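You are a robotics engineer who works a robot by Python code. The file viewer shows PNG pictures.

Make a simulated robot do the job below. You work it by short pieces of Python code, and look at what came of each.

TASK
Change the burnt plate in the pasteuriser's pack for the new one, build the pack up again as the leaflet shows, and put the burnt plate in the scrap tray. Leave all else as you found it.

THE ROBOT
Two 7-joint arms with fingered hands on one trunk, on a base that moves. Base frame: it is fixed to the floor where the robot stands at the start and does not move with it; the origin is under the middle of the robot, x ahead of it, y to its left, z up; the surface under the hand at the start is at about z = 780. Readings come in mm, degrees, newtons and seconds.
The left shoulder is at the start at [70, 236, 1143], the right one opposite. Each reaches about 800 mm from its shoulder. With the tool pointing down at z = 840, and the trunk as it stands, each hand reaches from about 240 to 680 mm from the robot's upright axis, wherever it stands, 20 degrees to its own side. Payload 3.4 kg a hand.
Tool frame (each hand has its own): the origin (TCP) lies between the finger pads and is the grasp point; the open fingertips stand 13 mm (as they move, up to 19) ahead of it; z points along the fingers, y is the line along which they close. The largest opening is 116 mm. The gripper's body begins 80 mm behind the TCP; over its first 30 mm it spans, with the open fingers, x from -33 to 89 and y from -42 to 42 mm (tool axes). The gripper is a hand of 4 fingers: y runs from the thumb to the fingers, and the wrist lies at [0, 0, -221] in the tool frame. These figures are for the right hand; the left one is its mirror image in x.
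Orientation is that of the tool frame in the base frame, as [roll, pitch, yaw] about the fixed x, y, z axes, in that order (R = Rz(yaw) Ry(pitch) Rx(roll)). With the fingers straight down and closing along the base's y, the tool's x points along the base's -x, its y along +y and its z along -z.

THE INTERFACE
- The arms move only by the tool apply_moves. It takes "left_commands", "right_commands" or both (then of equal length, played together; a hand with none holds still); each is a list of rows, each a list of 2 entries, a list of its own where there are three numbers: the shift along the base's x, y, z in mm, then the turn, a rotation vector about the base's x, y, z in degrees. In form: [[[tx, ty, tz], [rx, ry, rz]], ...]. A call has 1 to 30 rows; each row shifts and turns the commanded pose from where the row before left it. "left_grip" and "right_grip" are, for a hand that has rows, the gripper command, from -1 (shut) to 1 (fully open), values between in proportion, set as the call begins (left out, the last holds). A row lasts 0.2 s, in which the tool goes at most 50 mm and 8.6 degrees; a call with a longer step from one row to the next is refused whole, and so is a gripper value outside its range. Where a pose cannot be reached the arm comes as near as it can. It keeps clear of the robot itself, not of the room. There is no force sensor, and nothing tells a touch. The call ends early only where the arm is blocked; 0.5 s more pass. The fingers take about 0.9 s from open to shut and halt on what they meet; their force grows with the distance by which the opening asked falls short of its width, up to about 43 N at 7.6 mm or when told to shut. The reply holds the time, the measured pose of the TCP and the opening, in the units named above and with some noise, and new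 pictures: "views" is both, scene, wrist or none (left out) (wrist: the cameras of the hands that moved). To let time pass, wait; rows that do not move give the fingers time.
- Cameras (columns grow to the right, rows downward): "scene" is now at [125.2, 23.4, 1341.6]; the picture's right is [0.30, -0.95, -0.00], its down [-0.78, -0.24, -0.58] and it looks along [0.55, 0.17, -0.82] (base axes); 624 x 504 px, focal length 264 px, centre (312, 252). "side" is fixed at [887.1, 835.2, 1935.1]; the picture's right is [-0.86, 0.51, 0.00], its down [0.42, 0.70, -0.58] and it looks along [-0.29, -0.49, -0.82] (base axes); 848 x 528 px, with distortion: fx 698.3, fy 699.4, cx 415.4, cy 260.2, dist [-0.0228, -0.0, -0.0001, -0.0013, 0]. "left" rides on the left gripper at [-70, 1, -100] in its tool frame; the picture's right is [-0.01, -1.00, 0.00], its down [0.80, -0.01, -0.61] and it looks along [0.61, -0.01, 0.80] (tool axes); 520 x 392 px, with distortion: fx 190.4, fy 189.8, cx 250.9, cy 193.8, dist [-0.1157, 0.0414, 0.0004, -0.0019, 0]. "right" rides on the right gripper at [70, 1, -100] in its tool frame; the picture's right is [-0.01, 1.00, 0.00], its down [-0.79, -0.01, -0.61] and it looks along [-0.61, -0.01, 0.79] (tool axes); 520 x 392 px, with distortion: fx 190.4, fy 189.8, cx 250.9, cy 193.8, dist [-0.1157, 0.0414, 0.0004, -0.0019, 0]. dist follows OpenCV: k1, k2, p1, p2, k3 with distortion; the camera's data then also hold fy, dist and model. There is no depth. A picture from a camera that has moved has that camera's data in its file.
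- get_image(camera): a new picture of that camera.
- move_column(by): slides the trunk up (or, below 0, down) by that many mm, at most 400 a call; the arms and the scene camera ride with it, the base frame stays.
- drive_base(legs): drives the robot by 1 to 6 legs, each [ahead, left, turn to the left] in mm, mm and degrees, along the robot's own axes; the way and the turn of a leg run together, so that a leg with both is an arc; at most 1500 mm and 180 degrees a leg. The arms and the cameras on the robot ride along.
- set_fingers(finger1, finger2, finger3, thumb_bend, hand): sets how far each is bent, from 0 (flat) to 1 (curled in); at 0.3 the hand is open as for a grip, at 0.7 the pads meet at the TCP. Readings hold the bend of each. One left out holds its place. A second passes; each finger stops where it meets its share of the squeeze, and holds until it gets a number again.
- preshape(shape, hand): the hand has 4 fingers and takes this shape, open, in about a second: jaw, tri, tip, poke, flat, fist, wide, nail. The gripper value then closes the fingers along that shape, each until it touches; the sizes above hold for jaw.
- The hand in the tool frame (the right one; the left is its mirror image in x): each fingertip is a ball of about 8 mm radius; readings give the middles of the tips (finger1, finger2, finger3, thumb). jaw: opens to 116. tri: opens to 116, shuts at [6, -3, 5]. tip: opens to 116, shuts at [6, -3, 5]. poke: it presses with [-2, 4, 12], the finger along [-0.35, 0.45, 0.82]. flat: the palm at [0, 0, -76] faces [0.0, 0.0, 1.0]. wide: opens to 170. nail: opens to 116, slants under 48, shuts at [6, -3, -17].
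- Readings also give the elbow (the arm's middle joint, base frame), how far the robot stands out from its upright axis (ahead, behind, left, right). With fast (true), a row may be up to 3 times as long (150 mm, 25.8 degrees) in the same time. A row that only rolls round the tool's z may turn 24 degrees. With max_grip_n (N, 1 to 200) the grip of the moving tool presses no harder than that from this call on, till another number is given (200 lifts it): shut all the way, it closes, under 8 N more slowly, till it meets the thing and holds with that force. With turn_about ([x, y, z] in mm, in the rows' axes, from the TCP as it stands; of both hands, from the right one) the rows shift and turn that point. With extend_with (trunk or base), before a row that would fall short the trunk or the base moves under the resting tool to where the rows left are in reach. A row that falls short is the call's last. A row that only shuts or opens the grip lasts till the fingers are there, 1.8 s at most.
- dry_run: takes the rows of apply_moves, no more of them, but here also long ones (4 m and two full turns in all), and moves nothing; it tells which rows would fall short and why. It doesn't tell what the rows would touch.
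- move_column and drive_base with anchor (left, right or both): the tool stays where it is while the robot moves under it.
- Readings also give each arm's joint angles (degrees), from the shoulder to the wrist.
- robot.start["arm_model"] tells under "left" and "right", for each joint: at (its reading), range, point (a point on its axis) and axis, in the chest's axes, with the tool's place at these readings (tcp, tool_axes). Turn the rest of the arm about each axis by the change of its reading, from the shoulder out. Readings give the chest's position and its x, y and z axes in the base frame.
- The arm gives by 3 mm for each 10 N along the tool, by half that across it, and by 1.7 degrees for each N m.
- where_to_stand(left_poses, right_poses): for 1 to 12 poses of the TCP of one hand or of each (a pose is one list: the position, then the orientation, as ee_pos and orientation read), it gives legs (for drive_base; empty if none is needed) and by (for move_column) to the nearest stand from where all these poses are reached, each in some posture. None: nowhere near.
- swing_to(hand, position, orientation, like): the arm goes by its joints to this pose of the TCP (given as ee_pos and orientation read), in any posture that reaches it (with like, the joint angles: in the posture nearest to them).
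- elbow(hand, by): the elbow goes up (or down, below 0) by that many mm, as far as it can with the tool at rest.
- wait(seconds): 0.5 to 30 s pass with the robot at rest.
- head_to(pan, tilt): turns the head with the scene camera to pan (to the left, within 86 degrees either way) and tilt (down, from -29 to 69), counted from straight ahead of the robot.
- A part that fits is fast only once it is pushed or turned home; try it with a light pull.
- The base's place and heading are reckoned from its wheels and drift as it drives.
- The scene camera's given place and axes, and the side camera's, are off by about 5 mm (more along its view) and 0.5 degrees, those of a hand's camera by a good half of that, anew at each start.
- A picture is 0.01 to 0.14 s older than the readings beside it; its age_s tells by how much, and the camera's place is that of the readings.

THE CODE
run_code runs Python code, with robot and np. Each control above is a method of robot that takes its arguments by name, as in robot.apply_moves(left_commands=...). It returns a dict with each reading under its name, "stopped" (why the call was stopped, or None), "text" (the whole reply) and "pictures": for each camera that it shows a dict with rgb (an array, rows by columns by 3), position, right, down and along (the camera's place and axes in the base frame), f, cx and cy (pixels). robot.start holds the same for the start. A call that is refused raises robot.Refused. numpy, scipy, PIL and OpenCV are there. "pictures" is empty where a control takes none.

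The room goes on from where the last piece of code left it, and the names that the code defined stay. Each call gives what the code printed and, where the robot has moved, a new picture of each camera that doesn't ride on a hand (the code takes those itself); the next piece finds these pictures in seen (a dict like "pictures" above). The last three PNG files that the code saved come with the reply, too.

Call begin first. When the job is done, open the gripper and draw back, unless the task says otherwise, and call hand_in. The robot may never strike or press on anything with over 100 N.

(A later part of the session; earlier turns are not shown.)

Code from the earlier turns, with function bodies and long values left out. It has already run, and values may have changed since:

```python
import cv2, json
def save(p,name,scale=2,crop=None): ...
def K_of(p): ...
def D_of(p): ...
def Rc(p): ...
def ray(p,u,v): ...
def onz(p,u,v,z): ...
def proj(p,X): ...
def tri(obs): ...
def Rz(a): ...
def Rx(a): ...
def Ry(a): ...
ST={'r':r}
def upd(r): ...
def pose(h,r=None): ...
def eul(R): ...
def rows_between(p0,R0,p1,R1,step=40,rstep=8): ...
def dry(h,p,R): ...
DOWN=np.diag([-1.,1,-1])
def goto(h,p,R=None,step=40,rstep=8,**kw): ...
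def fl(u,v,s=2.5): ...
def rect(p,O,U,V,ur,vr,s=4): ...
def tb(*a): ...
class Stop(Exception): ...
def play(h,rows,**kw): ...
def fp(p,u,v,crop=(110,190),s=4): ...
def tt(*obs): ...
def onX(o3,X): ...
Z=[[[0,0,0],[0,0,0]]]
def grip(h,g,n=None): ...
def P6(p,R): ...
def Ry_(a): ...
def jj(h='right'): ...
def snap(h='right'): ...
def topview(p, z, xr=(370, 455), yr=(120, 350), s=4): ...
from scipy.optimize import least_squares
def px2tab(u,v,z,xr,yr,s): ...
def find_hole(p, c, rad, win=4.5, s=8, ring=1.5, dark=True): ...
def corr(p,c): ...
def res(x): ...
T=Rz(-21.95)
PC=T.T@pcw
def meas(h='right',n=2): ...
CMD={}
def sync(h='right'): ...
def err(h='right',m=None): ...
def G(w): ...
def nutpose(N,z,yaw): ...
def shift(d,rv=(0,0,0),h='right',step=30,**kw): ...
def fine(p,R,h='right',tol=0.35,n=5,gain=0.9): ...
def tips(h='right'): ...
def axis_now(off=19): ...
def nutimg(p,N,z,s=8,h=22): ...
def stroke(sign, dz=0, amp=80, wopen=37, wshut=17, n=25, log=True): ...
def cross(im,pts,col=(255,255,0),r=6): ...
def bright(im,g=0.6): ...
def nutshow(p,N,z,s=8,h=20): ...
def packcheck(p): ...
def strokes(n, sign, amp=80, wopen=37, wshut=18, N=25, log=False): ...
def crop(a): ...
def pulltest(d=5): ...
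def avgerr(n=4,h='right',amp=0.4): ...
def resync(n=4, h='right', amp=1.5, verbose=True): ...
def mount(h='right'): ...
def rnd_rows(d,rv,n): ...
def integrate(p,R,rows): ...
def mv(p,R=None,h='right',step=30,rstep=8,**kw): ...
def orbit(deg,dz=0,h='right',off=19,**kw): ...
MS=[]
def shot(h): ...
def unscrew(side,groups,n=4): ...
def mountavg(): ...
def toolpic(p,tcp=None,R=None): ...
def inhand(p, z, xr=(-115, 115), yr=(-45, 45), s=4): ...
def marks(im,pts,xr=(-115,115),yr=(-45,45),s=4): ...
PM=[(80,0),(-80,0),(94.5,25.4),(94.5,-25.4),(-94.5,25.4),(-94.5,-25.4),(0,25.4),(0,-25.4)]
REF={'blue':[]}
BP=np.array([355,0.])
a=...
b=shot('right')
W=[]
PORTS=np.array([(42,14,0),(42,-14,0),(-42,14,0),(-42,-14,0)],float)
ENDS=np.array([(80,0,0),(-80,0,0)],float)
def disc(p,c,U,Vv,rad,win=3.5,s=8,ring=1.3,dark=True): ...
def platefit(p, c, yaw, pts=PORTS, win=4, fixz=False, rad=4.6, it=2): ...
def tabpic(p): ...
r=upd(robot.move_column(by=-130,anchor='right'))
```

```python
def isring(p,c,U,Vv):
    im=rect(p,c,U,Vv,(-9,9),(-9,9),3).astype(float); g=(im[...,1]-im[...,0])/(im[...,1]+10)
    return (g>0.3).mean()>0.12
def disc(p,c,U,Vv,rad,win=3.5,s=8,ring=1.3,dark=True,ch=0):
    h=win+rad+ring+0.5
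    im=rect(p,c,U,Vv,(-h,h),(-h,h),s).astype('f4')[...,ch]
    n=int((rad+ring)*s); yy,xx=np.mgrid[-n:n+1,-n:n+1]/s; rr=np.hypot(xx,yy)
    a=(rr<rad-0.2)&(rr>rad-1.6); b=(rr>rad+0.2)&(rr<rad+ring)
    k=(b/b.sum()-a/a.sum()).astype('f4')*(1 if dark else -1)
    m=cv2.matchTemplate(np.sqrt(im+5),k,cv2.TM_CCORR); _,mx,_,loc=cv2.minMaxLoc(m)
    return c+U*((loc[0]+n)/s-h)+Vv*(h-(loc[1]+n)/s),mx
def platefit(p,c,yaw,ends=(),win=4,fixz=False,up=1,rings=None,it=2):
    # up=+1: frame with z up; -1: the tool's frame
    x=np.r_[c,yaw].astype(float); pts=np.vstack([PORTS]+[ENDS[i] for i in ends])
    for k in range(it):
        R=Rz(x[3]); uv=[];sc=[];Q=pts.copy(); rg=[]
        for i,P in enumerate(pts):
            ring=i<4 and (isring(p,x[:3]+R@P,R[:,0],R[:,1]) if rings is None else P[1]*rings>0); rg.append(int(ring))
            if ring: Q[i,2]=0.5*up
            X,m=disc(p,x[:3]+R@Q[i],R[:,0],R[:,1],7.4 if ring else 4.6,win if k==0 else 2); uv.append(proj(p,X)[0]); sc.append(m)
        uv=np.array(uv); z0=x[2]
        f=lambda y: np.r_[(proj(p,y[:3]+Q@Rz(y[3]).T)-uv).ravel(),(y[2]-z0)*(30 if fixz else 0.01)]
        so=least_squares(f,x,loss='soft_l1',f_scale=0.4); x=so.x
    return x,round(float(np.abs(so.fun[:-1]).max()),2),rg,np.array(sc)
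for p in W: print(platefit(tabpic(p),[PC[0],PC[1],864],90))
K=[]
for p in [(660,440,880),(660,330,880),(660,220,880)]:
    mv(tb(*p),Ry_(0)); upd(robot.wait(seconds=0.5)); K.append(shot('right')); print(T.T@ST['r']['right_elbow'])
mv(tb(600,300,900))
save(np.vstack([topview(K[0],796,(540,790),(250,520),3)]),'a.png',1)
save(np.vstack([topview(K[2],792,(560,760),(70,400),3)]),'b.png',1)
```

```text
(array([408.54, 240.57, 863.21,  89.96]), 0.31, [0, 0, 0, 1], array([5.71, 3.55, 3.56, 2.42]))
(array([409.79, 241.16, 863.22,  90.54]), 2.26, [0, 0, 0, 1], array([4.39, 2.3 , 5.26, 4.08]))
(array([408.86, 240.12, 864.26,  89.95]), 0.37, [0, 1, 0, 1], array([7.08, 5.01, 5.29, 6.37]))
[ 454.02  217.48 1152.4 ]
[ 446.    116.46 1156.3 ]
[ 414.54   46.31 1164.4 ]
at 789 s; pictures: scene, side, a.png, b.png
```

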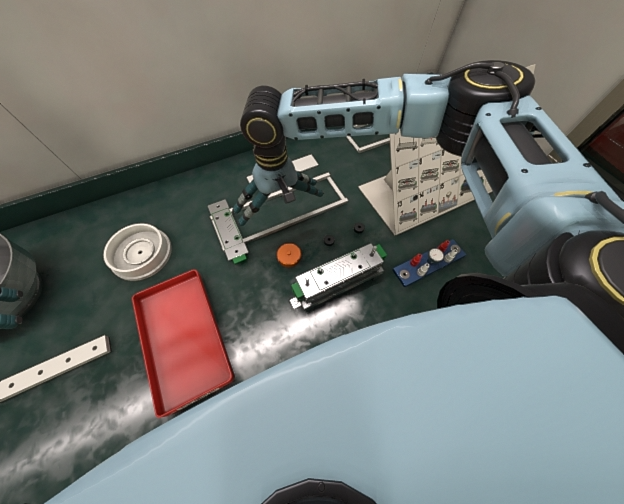

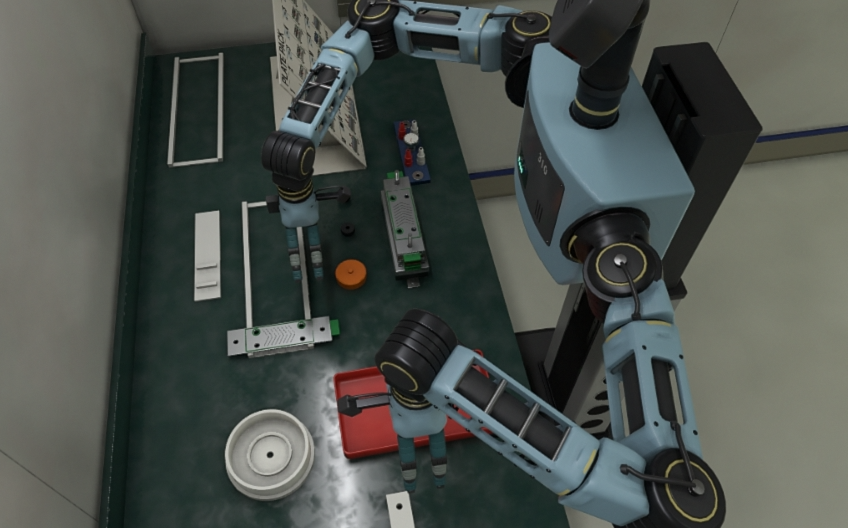

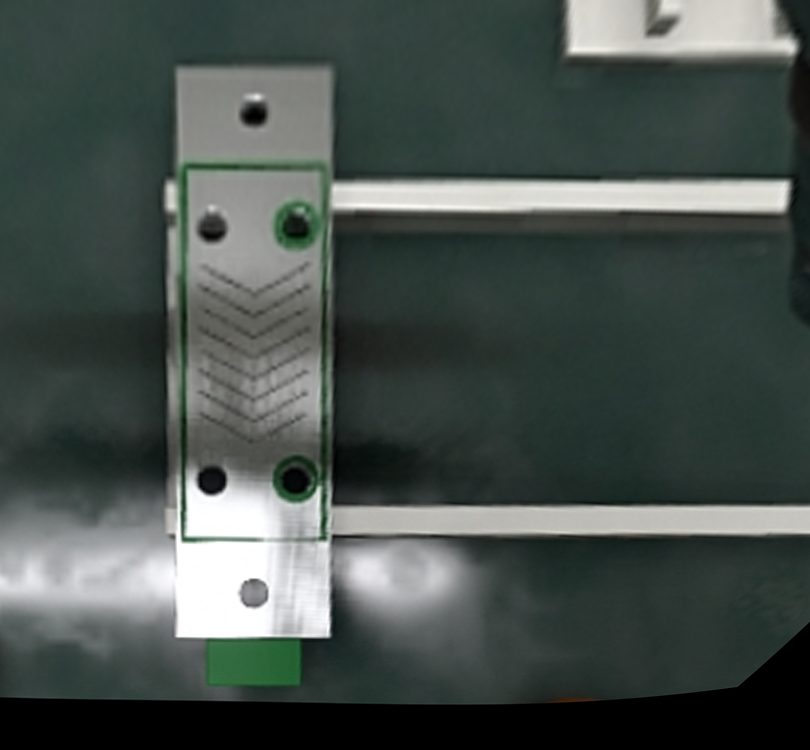

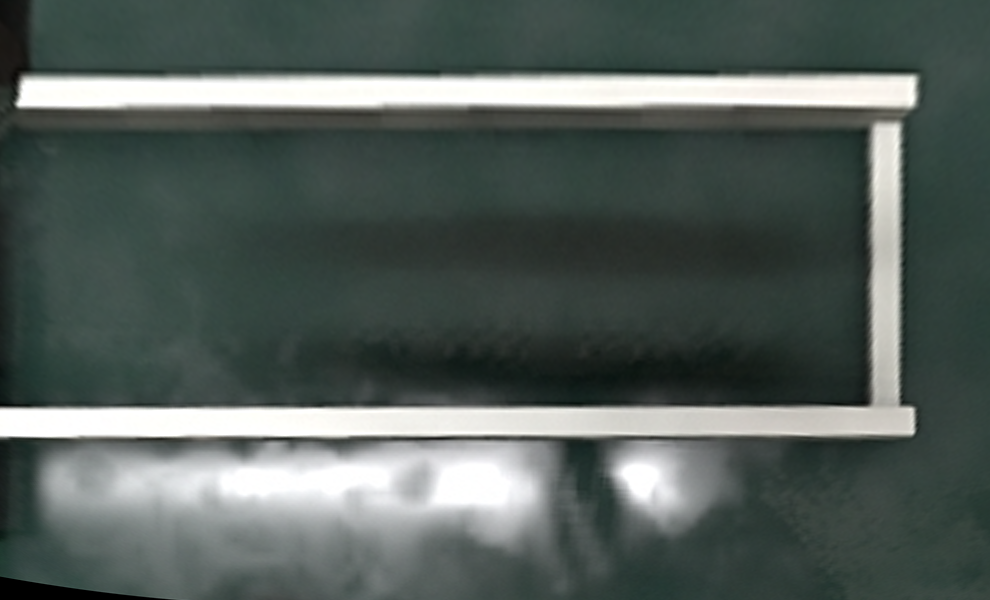

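```python
print('new',platefit(tabpic(K[0]),[672.5,435.3,796],180,ends=(0,1),rings=1))
for p in W: print(platefit(tabpic(p),[PC[0],PC[1],864],-90,rings=1))
save(np.hstack([topview(k,z,(600,750),(80,130),4) for z in (786,792) for k in K[1:]]),'b.png',1)
def relpic(p):
    # picture posed relative to the TCP, in table axes, by the commanded turn
    return toolpic(p,np.zeros(3),T.T@CMD['right'][1])
def cmdyaw():
    R=T.T@CMD['right'][1]@DOWN.T; return np.degrees(np.arctan2(R[1,0],R[0,0]))
def cmdt(): return T.T@CMD['right'][0]
def relfit(c,yaw,ends=(),**kw):
    p=shot('right'); x,e,rg,sc=platefit(relpic(p),np.array(c,float),yaw,ends=ends,rings=1,**kw); return x,e,p
def showfit(p,x,s=4):
    R=Rz(x[3]); q=relpic(p)
    im=bright(rect(q,x[:3],R[:,0],R[:,1],(-115,115),(-42,42),s),0.8)
    return cross(im,[((115+a)*s,(42-b)*s) for a,b in PM+[(42,14),(42,-14),(-42,14),(-42,-14)]],(255,0,0),4)
upd(robot.preshape(shape='jaw',hand='right')); grip('right',G(64))
mv(tb(470,270,935),Ry_(45))
r=upd(robot.move_column(by=70,anchor='right')); print(r['stopped'],r['chest position'])
mv(tb(PC[0],PC[1],935),Ry_(90)); resync(); mv(tb(PC[0],PC[1],890),Ry_(90),step=10)
x,e,p=relfit([0,0,863.5-890],-90); print(x,e,cmdt(),jj())
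save(showfit(p,x),'a.png',1)
```

```text
new (array([672.25, 435.5 , 796.06, 180.04]), 0.54, [1, 0, 1, 0, 0, 0], array([4.2 , 7.37, 2.27, 4.16, 3.93, 3.98]))
(array([408.54, 240.44, 863.06, -90.1 ]), 0.27, [1, 0, 1, 0], array([2.42, 3.56, 6.3 , 5.72]))
(array([410.16, 241.01, 862.95, -89.88]), 0.57, [1, 0, 1, 0], array([4.15, 5.28, 4.71, 4.43]))
(array([408.84, 240.2 , 864.07, -90.01]), 0.32, [1, 0, 1, 0], array([6.36, 5.28, 5.  , 7.07]))
None [262.7, 350.1, 1260.5]
resync [-1.54 -1.27  2.28] [ 0.19 -0.21 -0.28] sd [0.48 0.27 0.36]
[  1.18  -2.13 -25.64 -89.97] 0.48 [408.11 240.7  889.95] [80.7, 59.3, -114.9, 134.8, 62.4, -71.0, -98.8]
at 801 s; pictures: scene, side, b.png, a.png
```

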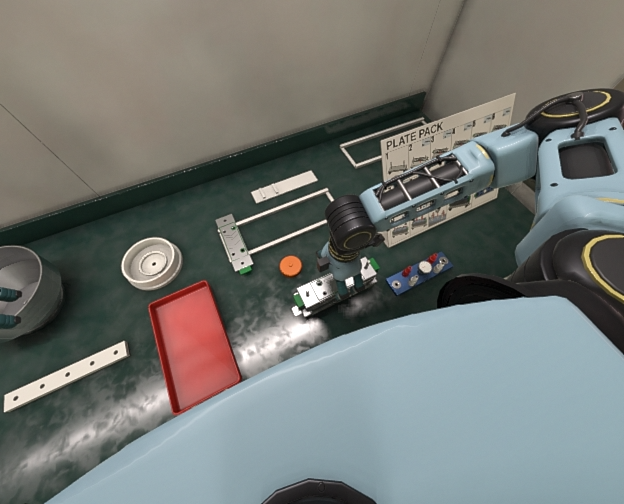

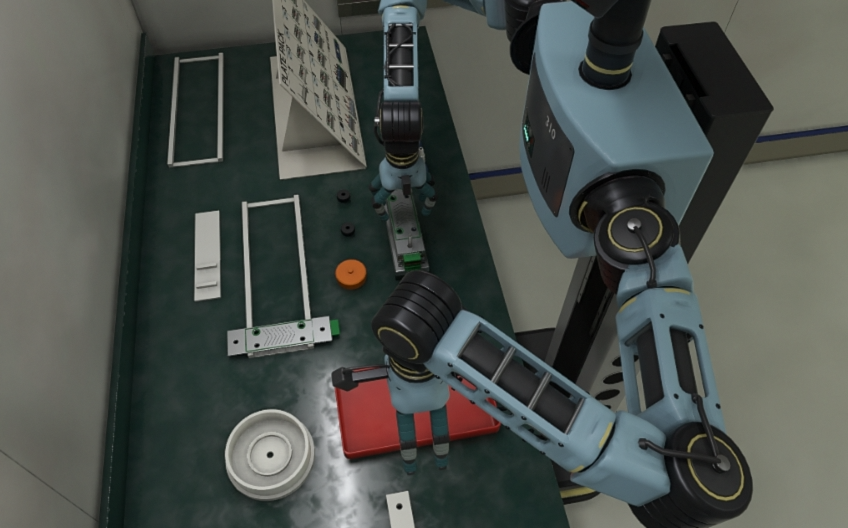

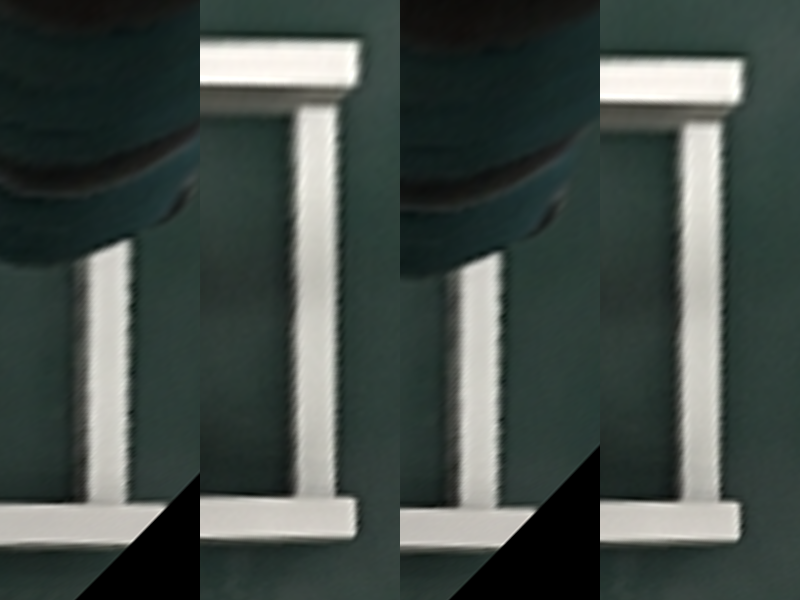

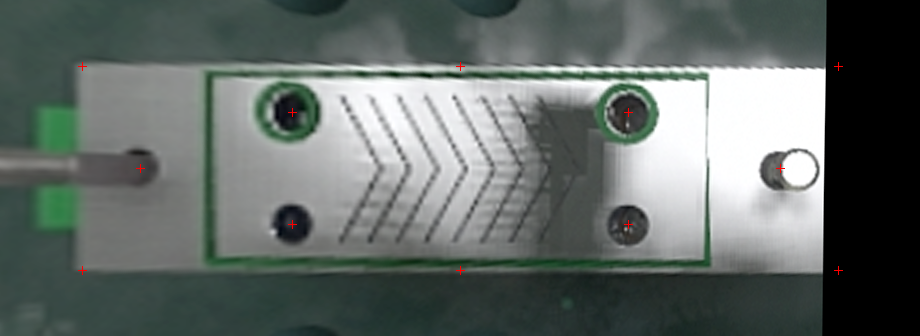

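```python
ZG=-3.7
def align(x,tabyaw,zrel,step=5,ends=(),n=3,tol=0.5):
    # drive the hand till the plate's top middle is at (0,0,zrel) from the TCP and square to it
    for k in range(n):
        d=x[:3]-[0,0,zrel]; dy=(x[3]-(cmdyaw()+180)+180)%360-180
        if k>0 and np.abs(d).max()<tol and abs(dy)<0.3: break
        if abs(dy)>5 or np.abs(d[:2]).max()>8: raise Stop('align %s %s'%(d,dy))
        shift(T@d,[0,0,dy],step=step)
        x,e,p=relfit([0,0,zrel],x[3],ends=ends); print('  align',x,e,'cmd',cmdt(),round(cmdyaw(),2))
    return x,p
x,p=align(x,-90,ZG)
r=grip('right',-1,10); r=play('right',Z*3); print(r['right_grip_width'],r['right_fingertips'],err())
x1,e,p1=relfit(x[:3],x[3]); print(x1,e)
shift([0,0,8],step=2); x2,e,p2=relfit(x[:3],x[3]); print(x2,e,err(),ST['r']['right_grip_width'])
save(np.vstack([showfit(p1,x1),showfit(p2,x2)]),'a.png',1)
s=robot.get_image(camera='scene')['pictures']['scene']; save(s,'b.png',6,(280,240,400,330))
```

```text
align [ -0.39  -0.02  -2.89 -89.98] 0.7 cmd [409.29 238.59 868.05] 90.07
  align [ -0.24  -0.    -2.8  -90.18] 0.35 cmd [408.88 238.53 868.85] 89.97
  align [  0.41   0.05  -3.61 -90.33] 0.55 cmd [408.66 238.55 869.75] 89.77
47.3 [[19.3, 31.5, 3.5], [-19.0, 32.2, 3.5], [-19.4, -31.5, 4.3], [19.0, -30.2, 4.7]] (array([-1.26,  0.46, -1.05]), array([-0.04,  0.18,  0.48]))
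[ -0.13   0.03  -3.8  -90.46] 0.4
[ -0.1    0.15  -3.9  -90.48] 0.5 (array([-0.  ,  0.54, -1.45]), array([0.06, 0.18, 0.48])) 47.3
at 806 s; pictures: scene, side, a.png, b.png
```

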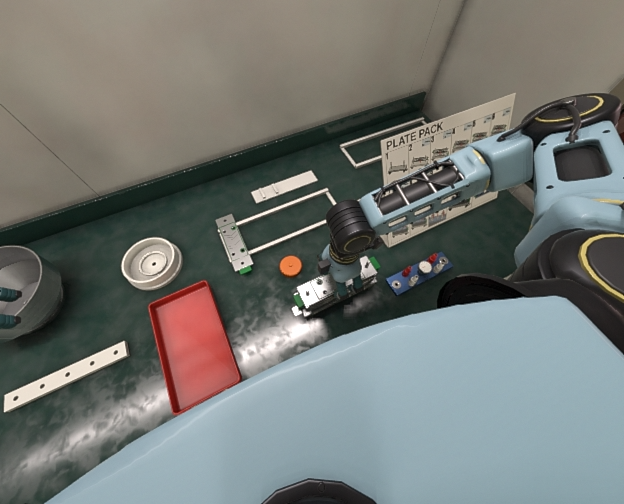

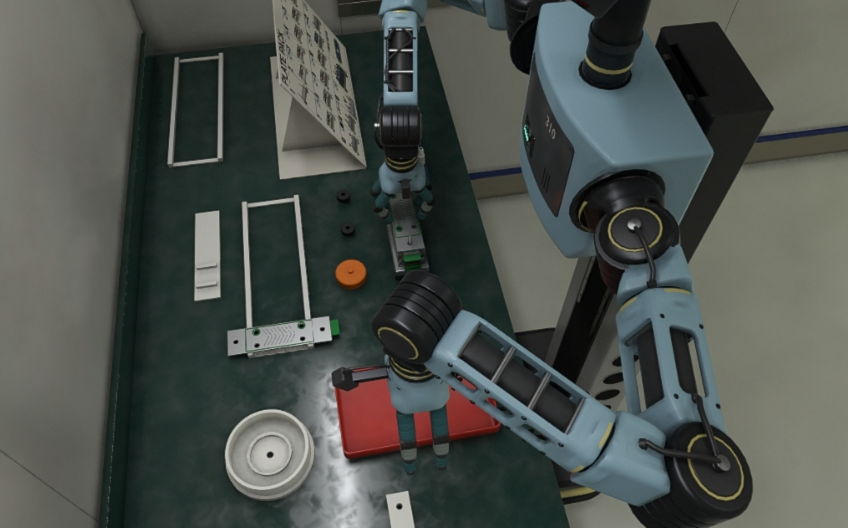

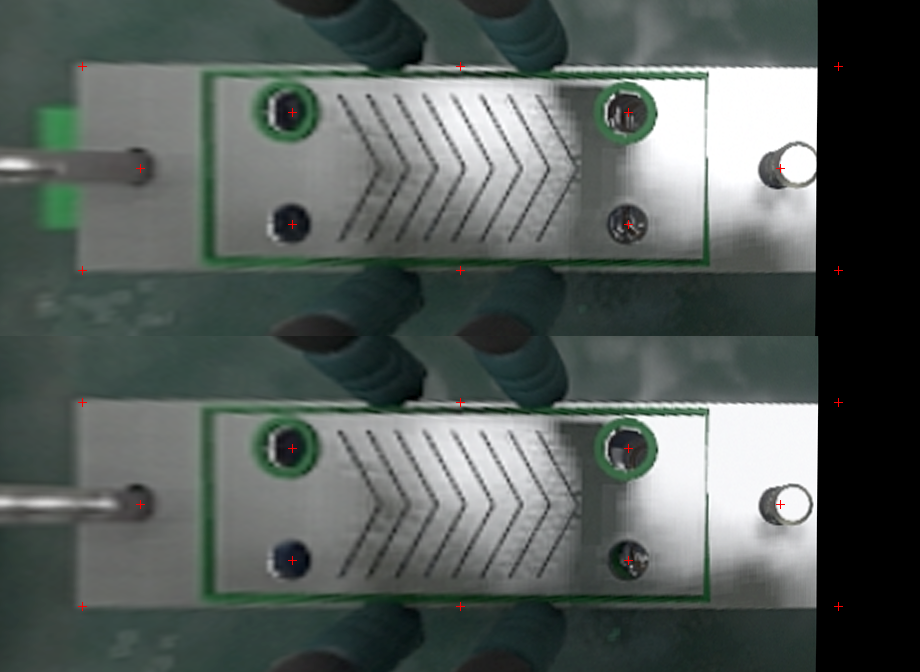

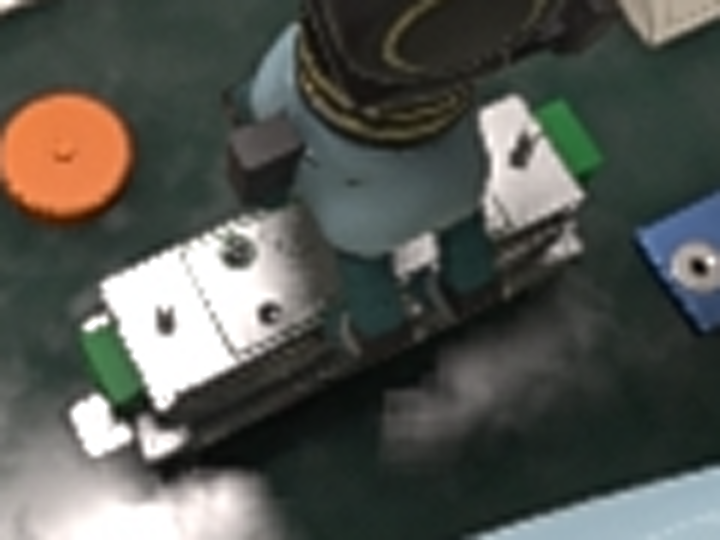

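```python
def liftoff(name,x,ztop):
    # ztop: height of the plate's top as it lies in the pack; the hand is 8 mm up already
    need=901.3+4-(ztop-4)-8
    shift([0,0,need-12],step=3); a=shot('right'); shift([0,0,12],step=3); b=shot('right')
    xb,e,_,_=platefit(relpic(b),x[:3],x[3],rings=1); REF[name]=dict(cmd=CMD['right'],pic=b,x=xb,pic0=a); print('hover',xb,e,cmdt(),cmdyaw())
    shift([0,0,18],step=6); return np.vstack([showfit(a,xb),showfit(b,xb)])
im=liftoff('p9',x2,863.5); save(im,'a.png',1)
SLOT={'p9':140,'p8':214,'p7':288,'burnt':361}
for y in (140,288,361,435): print(y,dry('right',tb(676,y,799),Ry_(0))[:160])
mv(tb(520,230,935),Ry_(45),step=20,rstep=5)
mv(tb(676,SLOT['p9']+40,880),Ry_(0),step=20,rstep=5); print(T.T@ST['r']['right_elbow'])
mv(tb(676,SLOT['p9'],825),Ry_(0),step=12); print(T.T@ST['r']['right_elbow']); resync()
x,e,p=relfit(x2[:3],180); print(x,e)
save(showfit(p,x),'b.png',1)
```

```text
hover [  0.06   0.14  -3.95 -90.46] 0.64 [408.66 238.55 915.55] 89.77461675333281
140 every row is in reach
right fingertips at the last pose, as now bent (base frame): [[675.0, -86.0, 795.0], [710.0, -100.0, 795.0], [686.0, -159.0, 796.0], [651.
288 every row is in reach
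right fingertips at the last pose, as now bent (base frame): [[730.0, 52.0, 795.0], [765.0, 38.0, 795.0], [742.0, -21.0, 796.0], [706.0, -
361 every row is in reach
right fingertips at the last pose, as now bent (base frame): [[757.0, 119.0, 795.0], [792.0, 105.0, 795.0], [768.0, 46.0, 796.0], [733.0, 
435 right hand would fall short: row 12 (row 12: the arm is stretched; short by 24.0 mm and 6.0 degrees; the last pose is in reach with the trunk moved by -100.0 mm
[ 414.8   54.5 1202.8]
[ 412.97   62.5  1175.8 ]
resync [ 0.21  0.49 -1.12] [ 0.03 -0.09  0.2 ] sd [0.49 1.07 0.87]
[  0.35   0.27  -4.07 179.78] 0.32
at 820 s; pictures: scene, side, a.png, b.png
```

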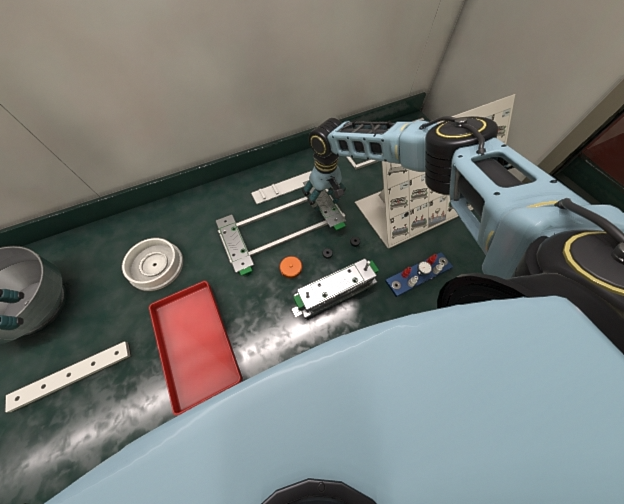

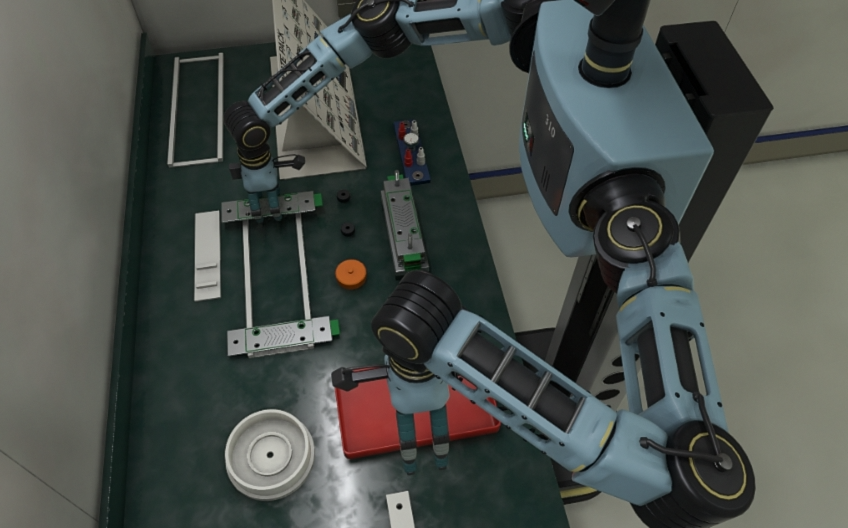

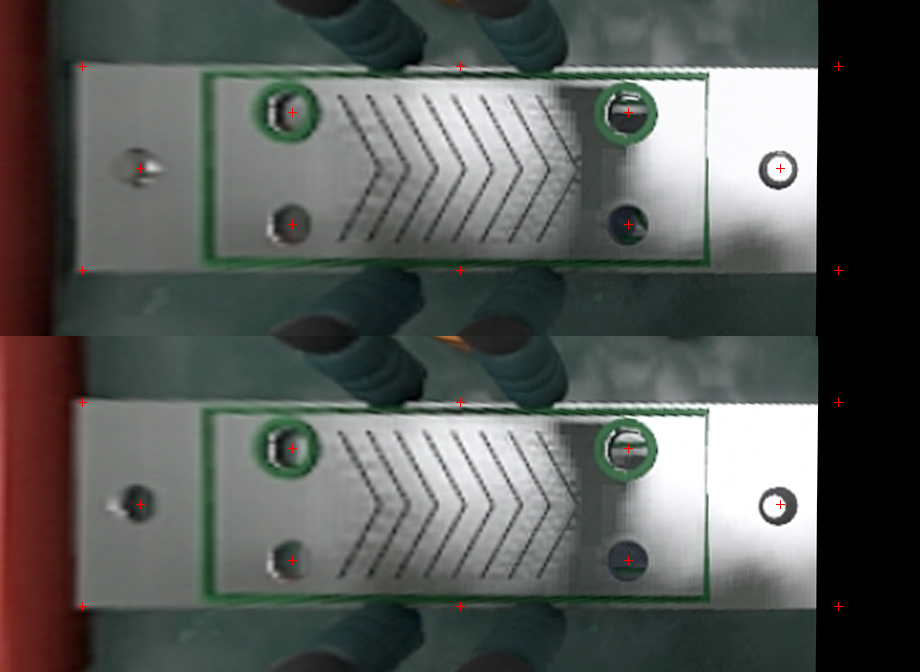

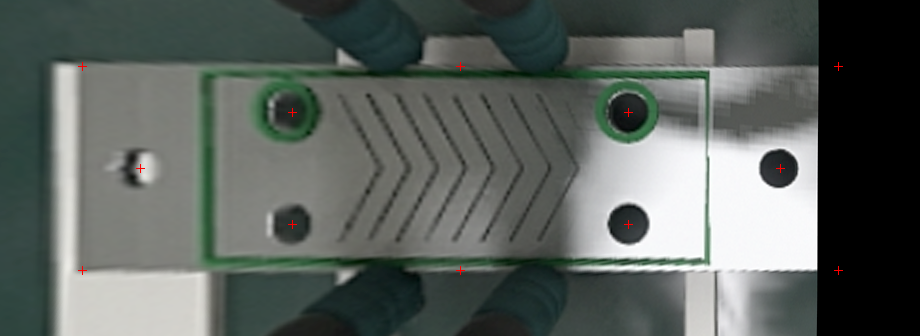

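```python
LAID={}
def laydown(name,x):
    y=SLOT[name]; mv(tb(676,y,805),Ry_(0),step=5)
    for z in (802,800,798.8):
        mv(tb(676,y,z),step=1); print(' lay',z,err()[0])
    xa,e,p=relfit(x[:3],180); print(xa,e)
    shift([0,0,0.7]); grip('right',G(60)); xb,e,p=relfit(x[:3],180); print('released',xb,e)
    shift([0,0,25],step=6); xc,e,p=relfit(xb[:3]-[0,0,25],180); print('up',xc,e,'abs',xc[:3]+cmdt()); LAID[name]=np.r_[xc[:3]+cmdt(),xc[3]]
    return showfit(p,xc)
im=laydown('p9',x); 
def topack(yaw,ztop):
    mv(tb(660,T.T[1]@CMD['right'][0]+20,880),step=20); mv(tb(520,240,935),Ry_(yaw/2)); mv(tb(PC[0],PC[1],935),Ry_(yaw),right_grip=G(62)); resync(); mv(tb(PC[0],PC[1],ztop+26),Ry_(yaw),step=10)
    x,e,p=relfit([0,0,-26],yaw+180); print('pack',x,e,cmdt(),'abs',x[:3]+cmdt()); return x,p
x,p=topack(-90,858.6)
save(np.vstack([im,showfit(p,x)]),'a.png',1)
```

```text
lay 802 [-0.38 -0.34  0.78]
 lay 800 [-0.25  1.22  1.38]
 lay 798.8 [-0.25  1.22  2.28]
[  0.44   0.2   -4.14 179.52] 0.21
released [  0.5    0.37  -3.3  179.46] 0.11
up [  1.34   0.57 -28.27 179.53] 0.07 abs [677.38 140.59 796.26]
resync [-0.09 -0.58 -0.12] [ 0.24 -0.16  0.27] sd [0.31 0.2  0.57]
pack [  0.38  -1.1  -26.17  90.38] 0.46 [408.1  240.67 884.6 ] abs [408.48 239.56 858.43]
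at 835 s; pictures: scene, side, a.png
```

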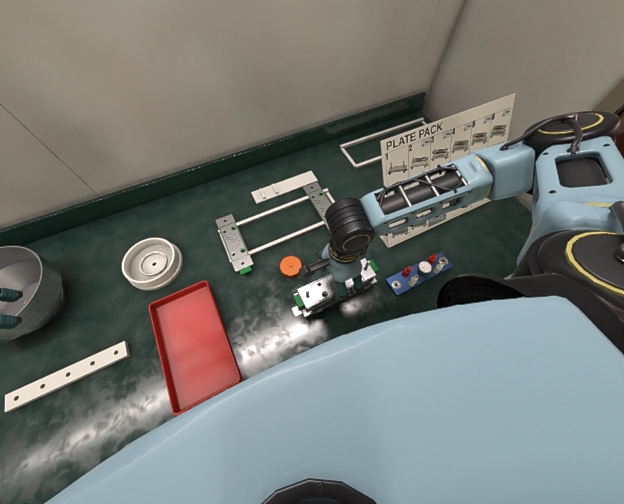

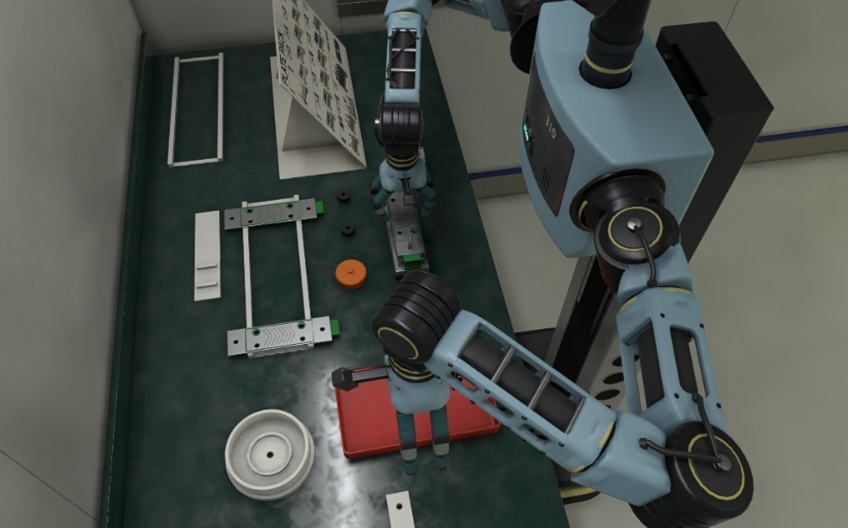

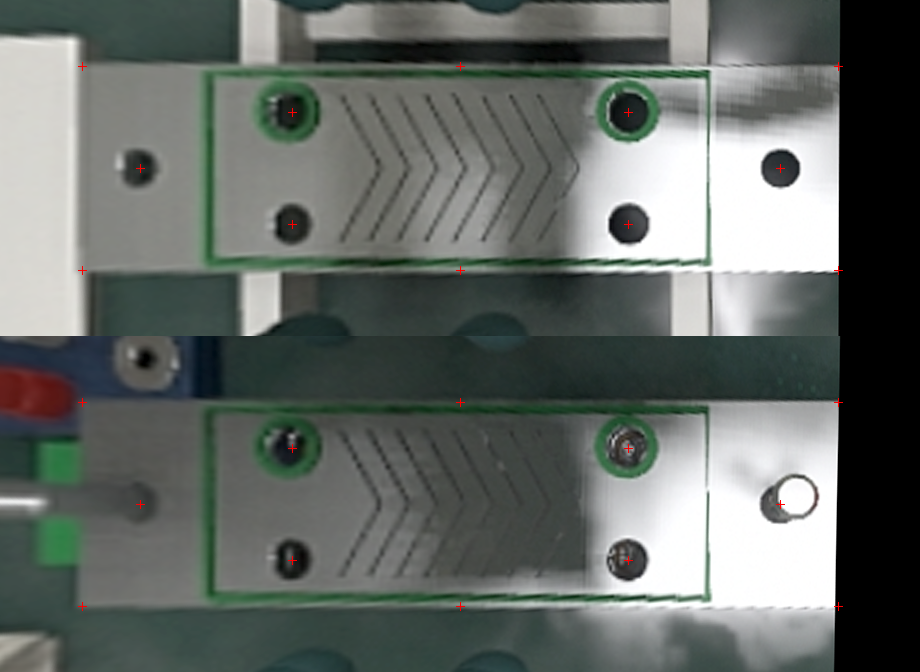

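```python
def grab(x,N=10):
    x,p=align(x,None,ZG)
    r=grip('right',-1,N); r=play('right',Z*3); print(r['right_grip_width'],r['right_fingertips'])
    x1,e,p1=relfit(x[:3],x[3]); print(x1,e)
    shift([0,0,8],step=2); x2,e,p2=relfit(x[:3],x[3]); print(x2,e,err(),ST['r']['right_grip_width'])
    return x2,np.vstack([showfit(p1,x1),showfit(p2,x2)])
x2,im=grab(x); save(im,'a.png',1)
```

```text
align [ 0.31 -0.56 -4.01 90.13] 0.56 cmd [408.45 239.52 862.1 ] -89.65
  align [ 0.23 -0.62 -3.82 90.01] 0.57 cmd [408.77 239.   861.8 ] -89.85
  align [-0.05  0.06 -3.42 90.09] 1.4 cmd [409.03 238.35 861.7 ] -89.95
47.4 [[19.0, 32.2, 4.0], [-18.9, 32.0, 3.8], [-19.3, -30.7, 4.7], [18.8, -31.0, 4.1]]
[ 0.41 -0.06 -3.27 90.19] 1.28
[ 0.44  0.04 -2.96 90.14] 0.53 (array([0.44, 0.85, 0.6 ]), array([-0.5 ,  0.26, -0.2 ])) 47.4
at 840 s; pictures: scene, side, a.png
```

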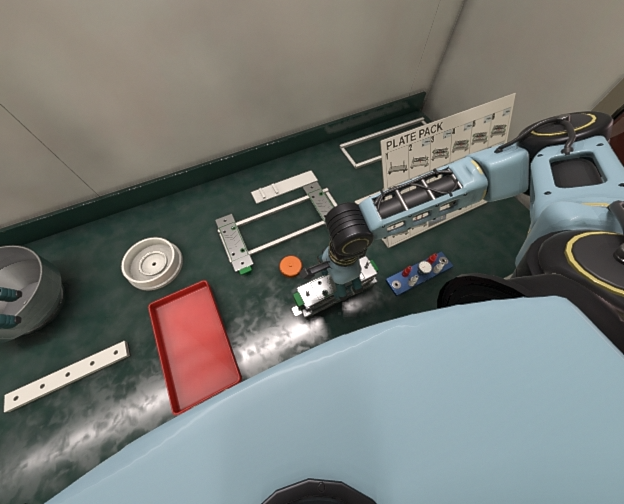

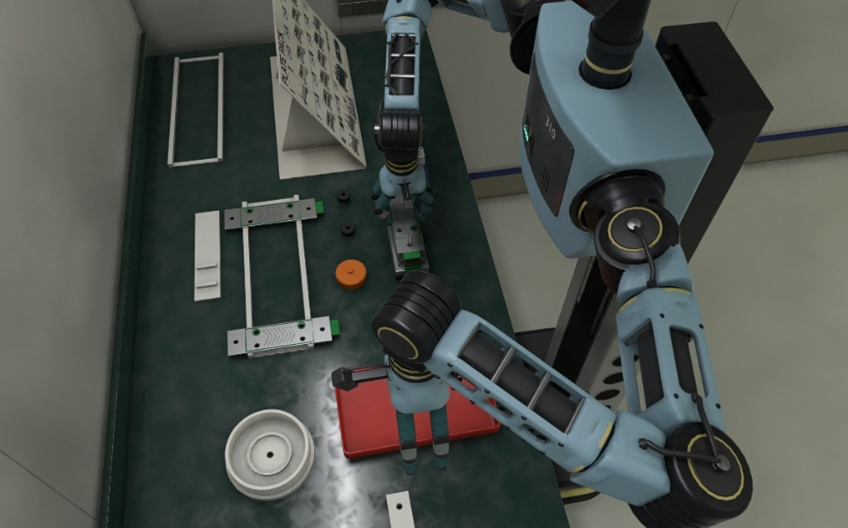

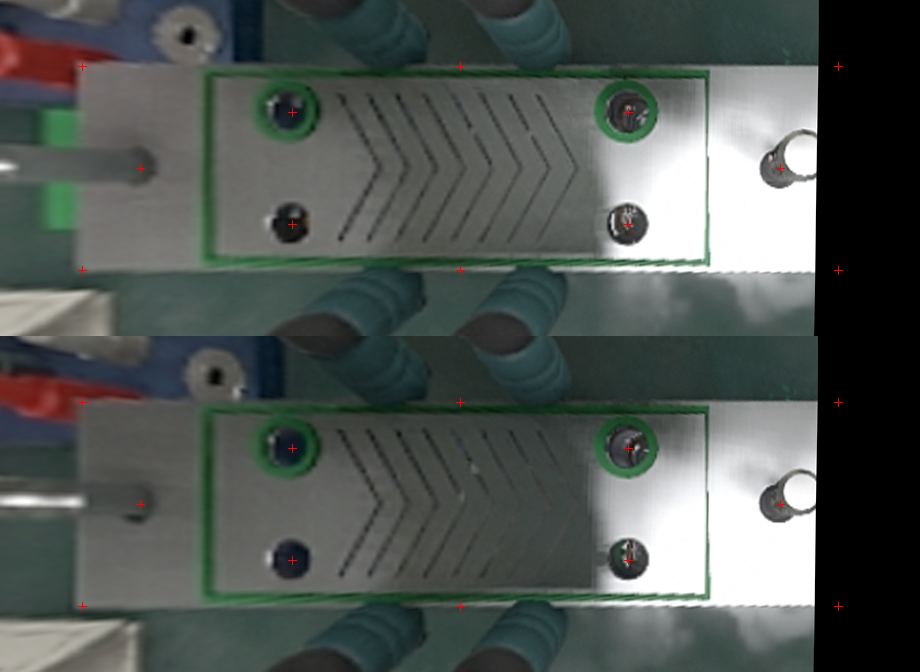

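```python
def torack(name,x,yaw):
    mv(tb(520,240,935),Ry_(yaw/2),step=20,rstep=5)
    mv(tb(676,SLOT[name],880),Ry_(0),step=20,rstep=5)
    mv(tb(676,SLOT[name],825),Ry_(0),step=12); resync()
    x1,e,p=relfit(x[:3],180); print('held',x1,e)
    if e>1.5 or abs(x1[2]-x[2])>1.5: save(showfit(p,x1),'b.png',1); raise Stop('plate moved in hand')
    return x1
im1=liftoff('p8',x2,858.6)
x=torack('p8',x2,-90); im2=laydown('p8',x)
x,p=topack(90,853.7); im3=showfit(p,x)
x2,im4=grab(x)
save(np.vstack([im1,im2]),'a.png',1); save(np.vstack([im3,im4]),'b.png',1)
```

```text
hover [ 0.44 -0.35 -3.25 89.89] 0.66 [409.03 238.35 912.4 ] -89.9503251528278
resync [-0.09  1.23  0.28] [-0.16 -0.2  -0.4 ] sd [0.12 0.21 0.46]
held [ -0.03   0.38  -2.91 179.56] 0.34
 lay 802 [ 1.38  1.26 -1.27]
 lay 800 [0.12 1.18 0.33]
 lay 798.8 [-0.58 -0.83  0.03]
[  0.16   0.42  -3.15 179.95] 0.11
released [  0.22   0.68  -2.91 179.93] 0.1
up [ -0.33   1.04 -28.42 179.96] 0.1 abs [675.62 215.07 796.05]
resync [ 0.19 -0.81 -0.1 ] [0.08 0.01 0.1 ] sd [0.87 0.4  0.26]
pack [  1.23  -1.34 -25.43 270.17] 0.35 [408.03 240.69 879.67] abs [409.26 239.35 854.24]
  align [ -0.5   -0.24  -4.75 270.19] 0.3 cmd [409.22 239.34 857.97] 90.15
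  align [ -0.38  -0.25  -3.51 270.18] 0.31 cmd [408.67 239.12 856.87] 90.15
47.5 [[19.1, 32.2, 4.7], [-19.3, 31.6, 3.1], [-19.6, -31.7, 4.1], [18.7, -30.9, 4.1]]
[ -0.52  -0.22  -2.91 269.82] 0.19
[ -0.5   -0.13  -3.14 269.85] 0.32 (array([0.19, 0.27, 0.03]), array([ 0.12, -0.01, -0.  ])) 47.7
at 873 s; pictures: scene, side, a.png, b.png
```

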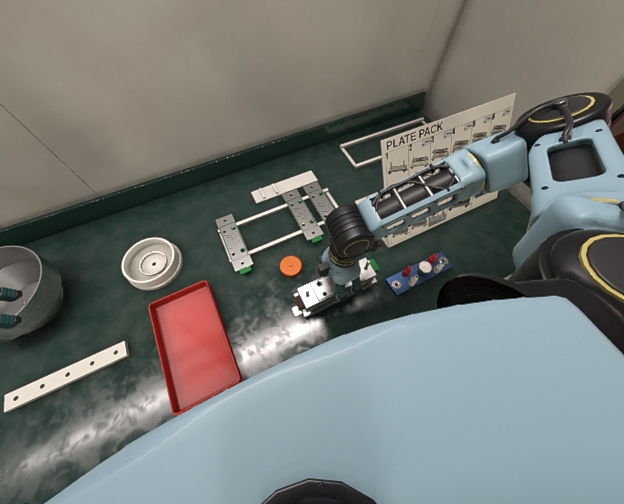

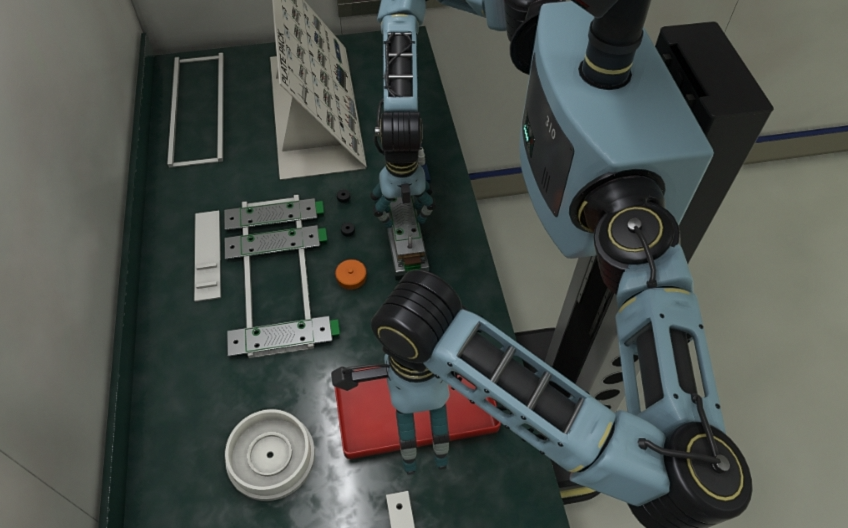

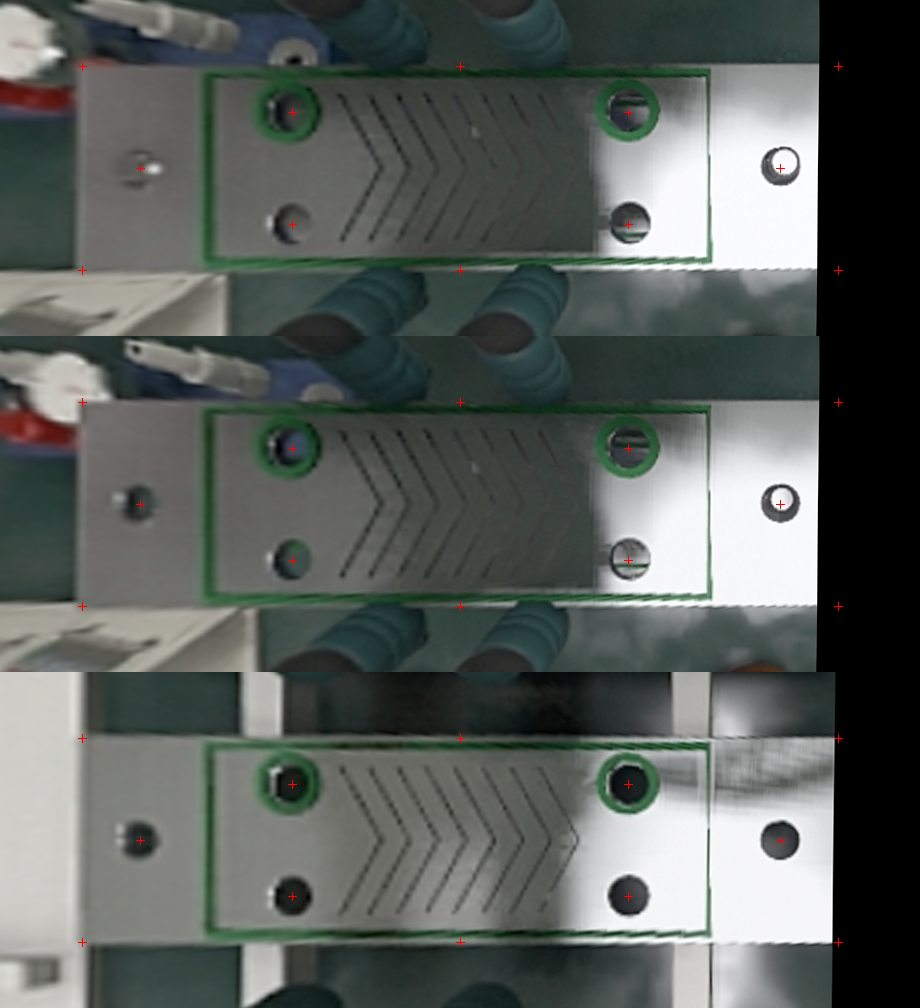

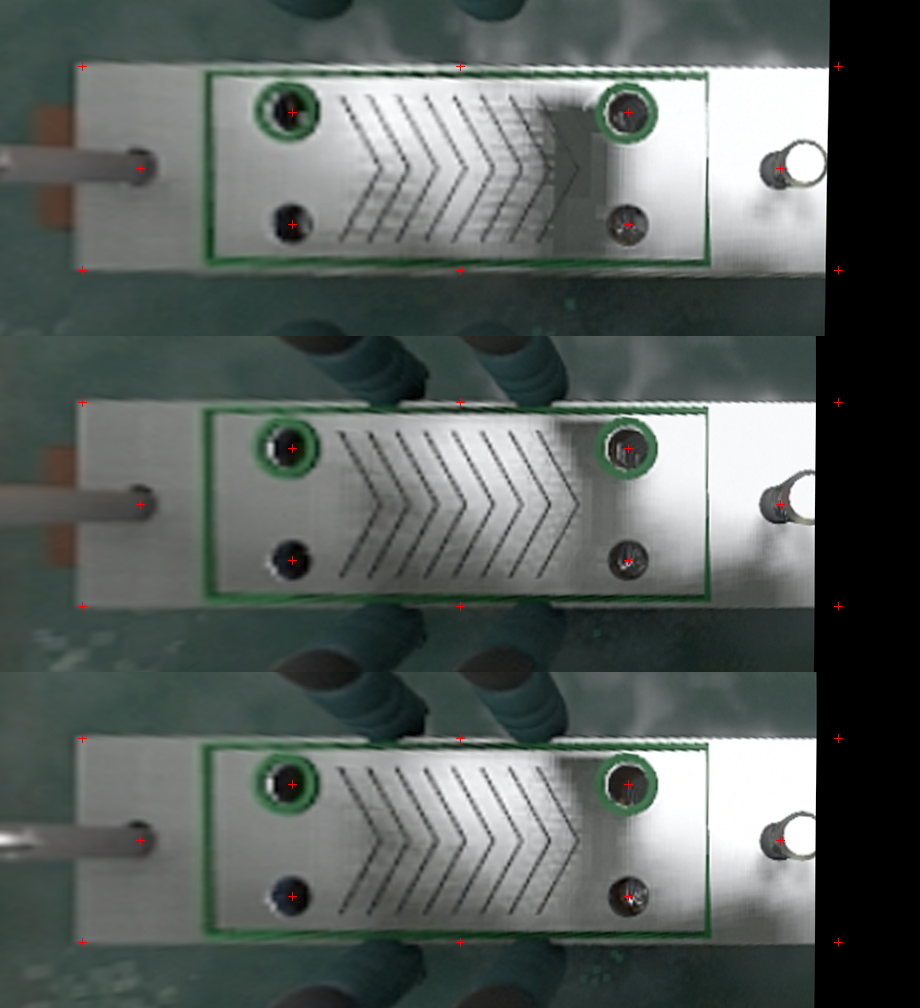

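```python
im1=liftoff('p7',x2,853.7)
x=torack('p7',x2,90); im2=laydown('p7',x)
x,p=topack(-90,848.8); im3=showfit(p,x)
save(np.vstack([im1,im2]),'a.png',1); save(im3,'b.png',1)
```

```text
hover [ -0.43  -0.29  -2.91 269.99] 0.49 [408.67 239.12 912.47] 90.15002952069064
resync [ 0.01  1.05 -0.7 ] [ 0.09 -0.07 -0.03] sd [0.96 0.59 0.69]
held [ -0.03   0.6   -3.17 179.45] 0.22
 lay 802 [-0.27  0.86 -0.88]
 lay 800 [-0.26 -0.21  0.12]
 lay 798.8 [-0.17 -0.18  0.42]
[ -0.07   0.61  -2.9  179.58] 0.35
released [ -0.16   0.88  -4.15 179.54] 0.32
up [  1.35   1.11 -29.52 179.68] 0.2 abs [677.34 289.07 794.95]
resync [-1.13  0.33  1.65] [0.19 0.37 0.13] sd [0.25 0.22 0.79]
pack [ -0.21  -0.53 -25.53  89.52] 0.43 [408.1  240.72 874.83] abs [407.89 240.19 849.3 ]
at 903 s; pictures: scene, side, a.png, b.png
```

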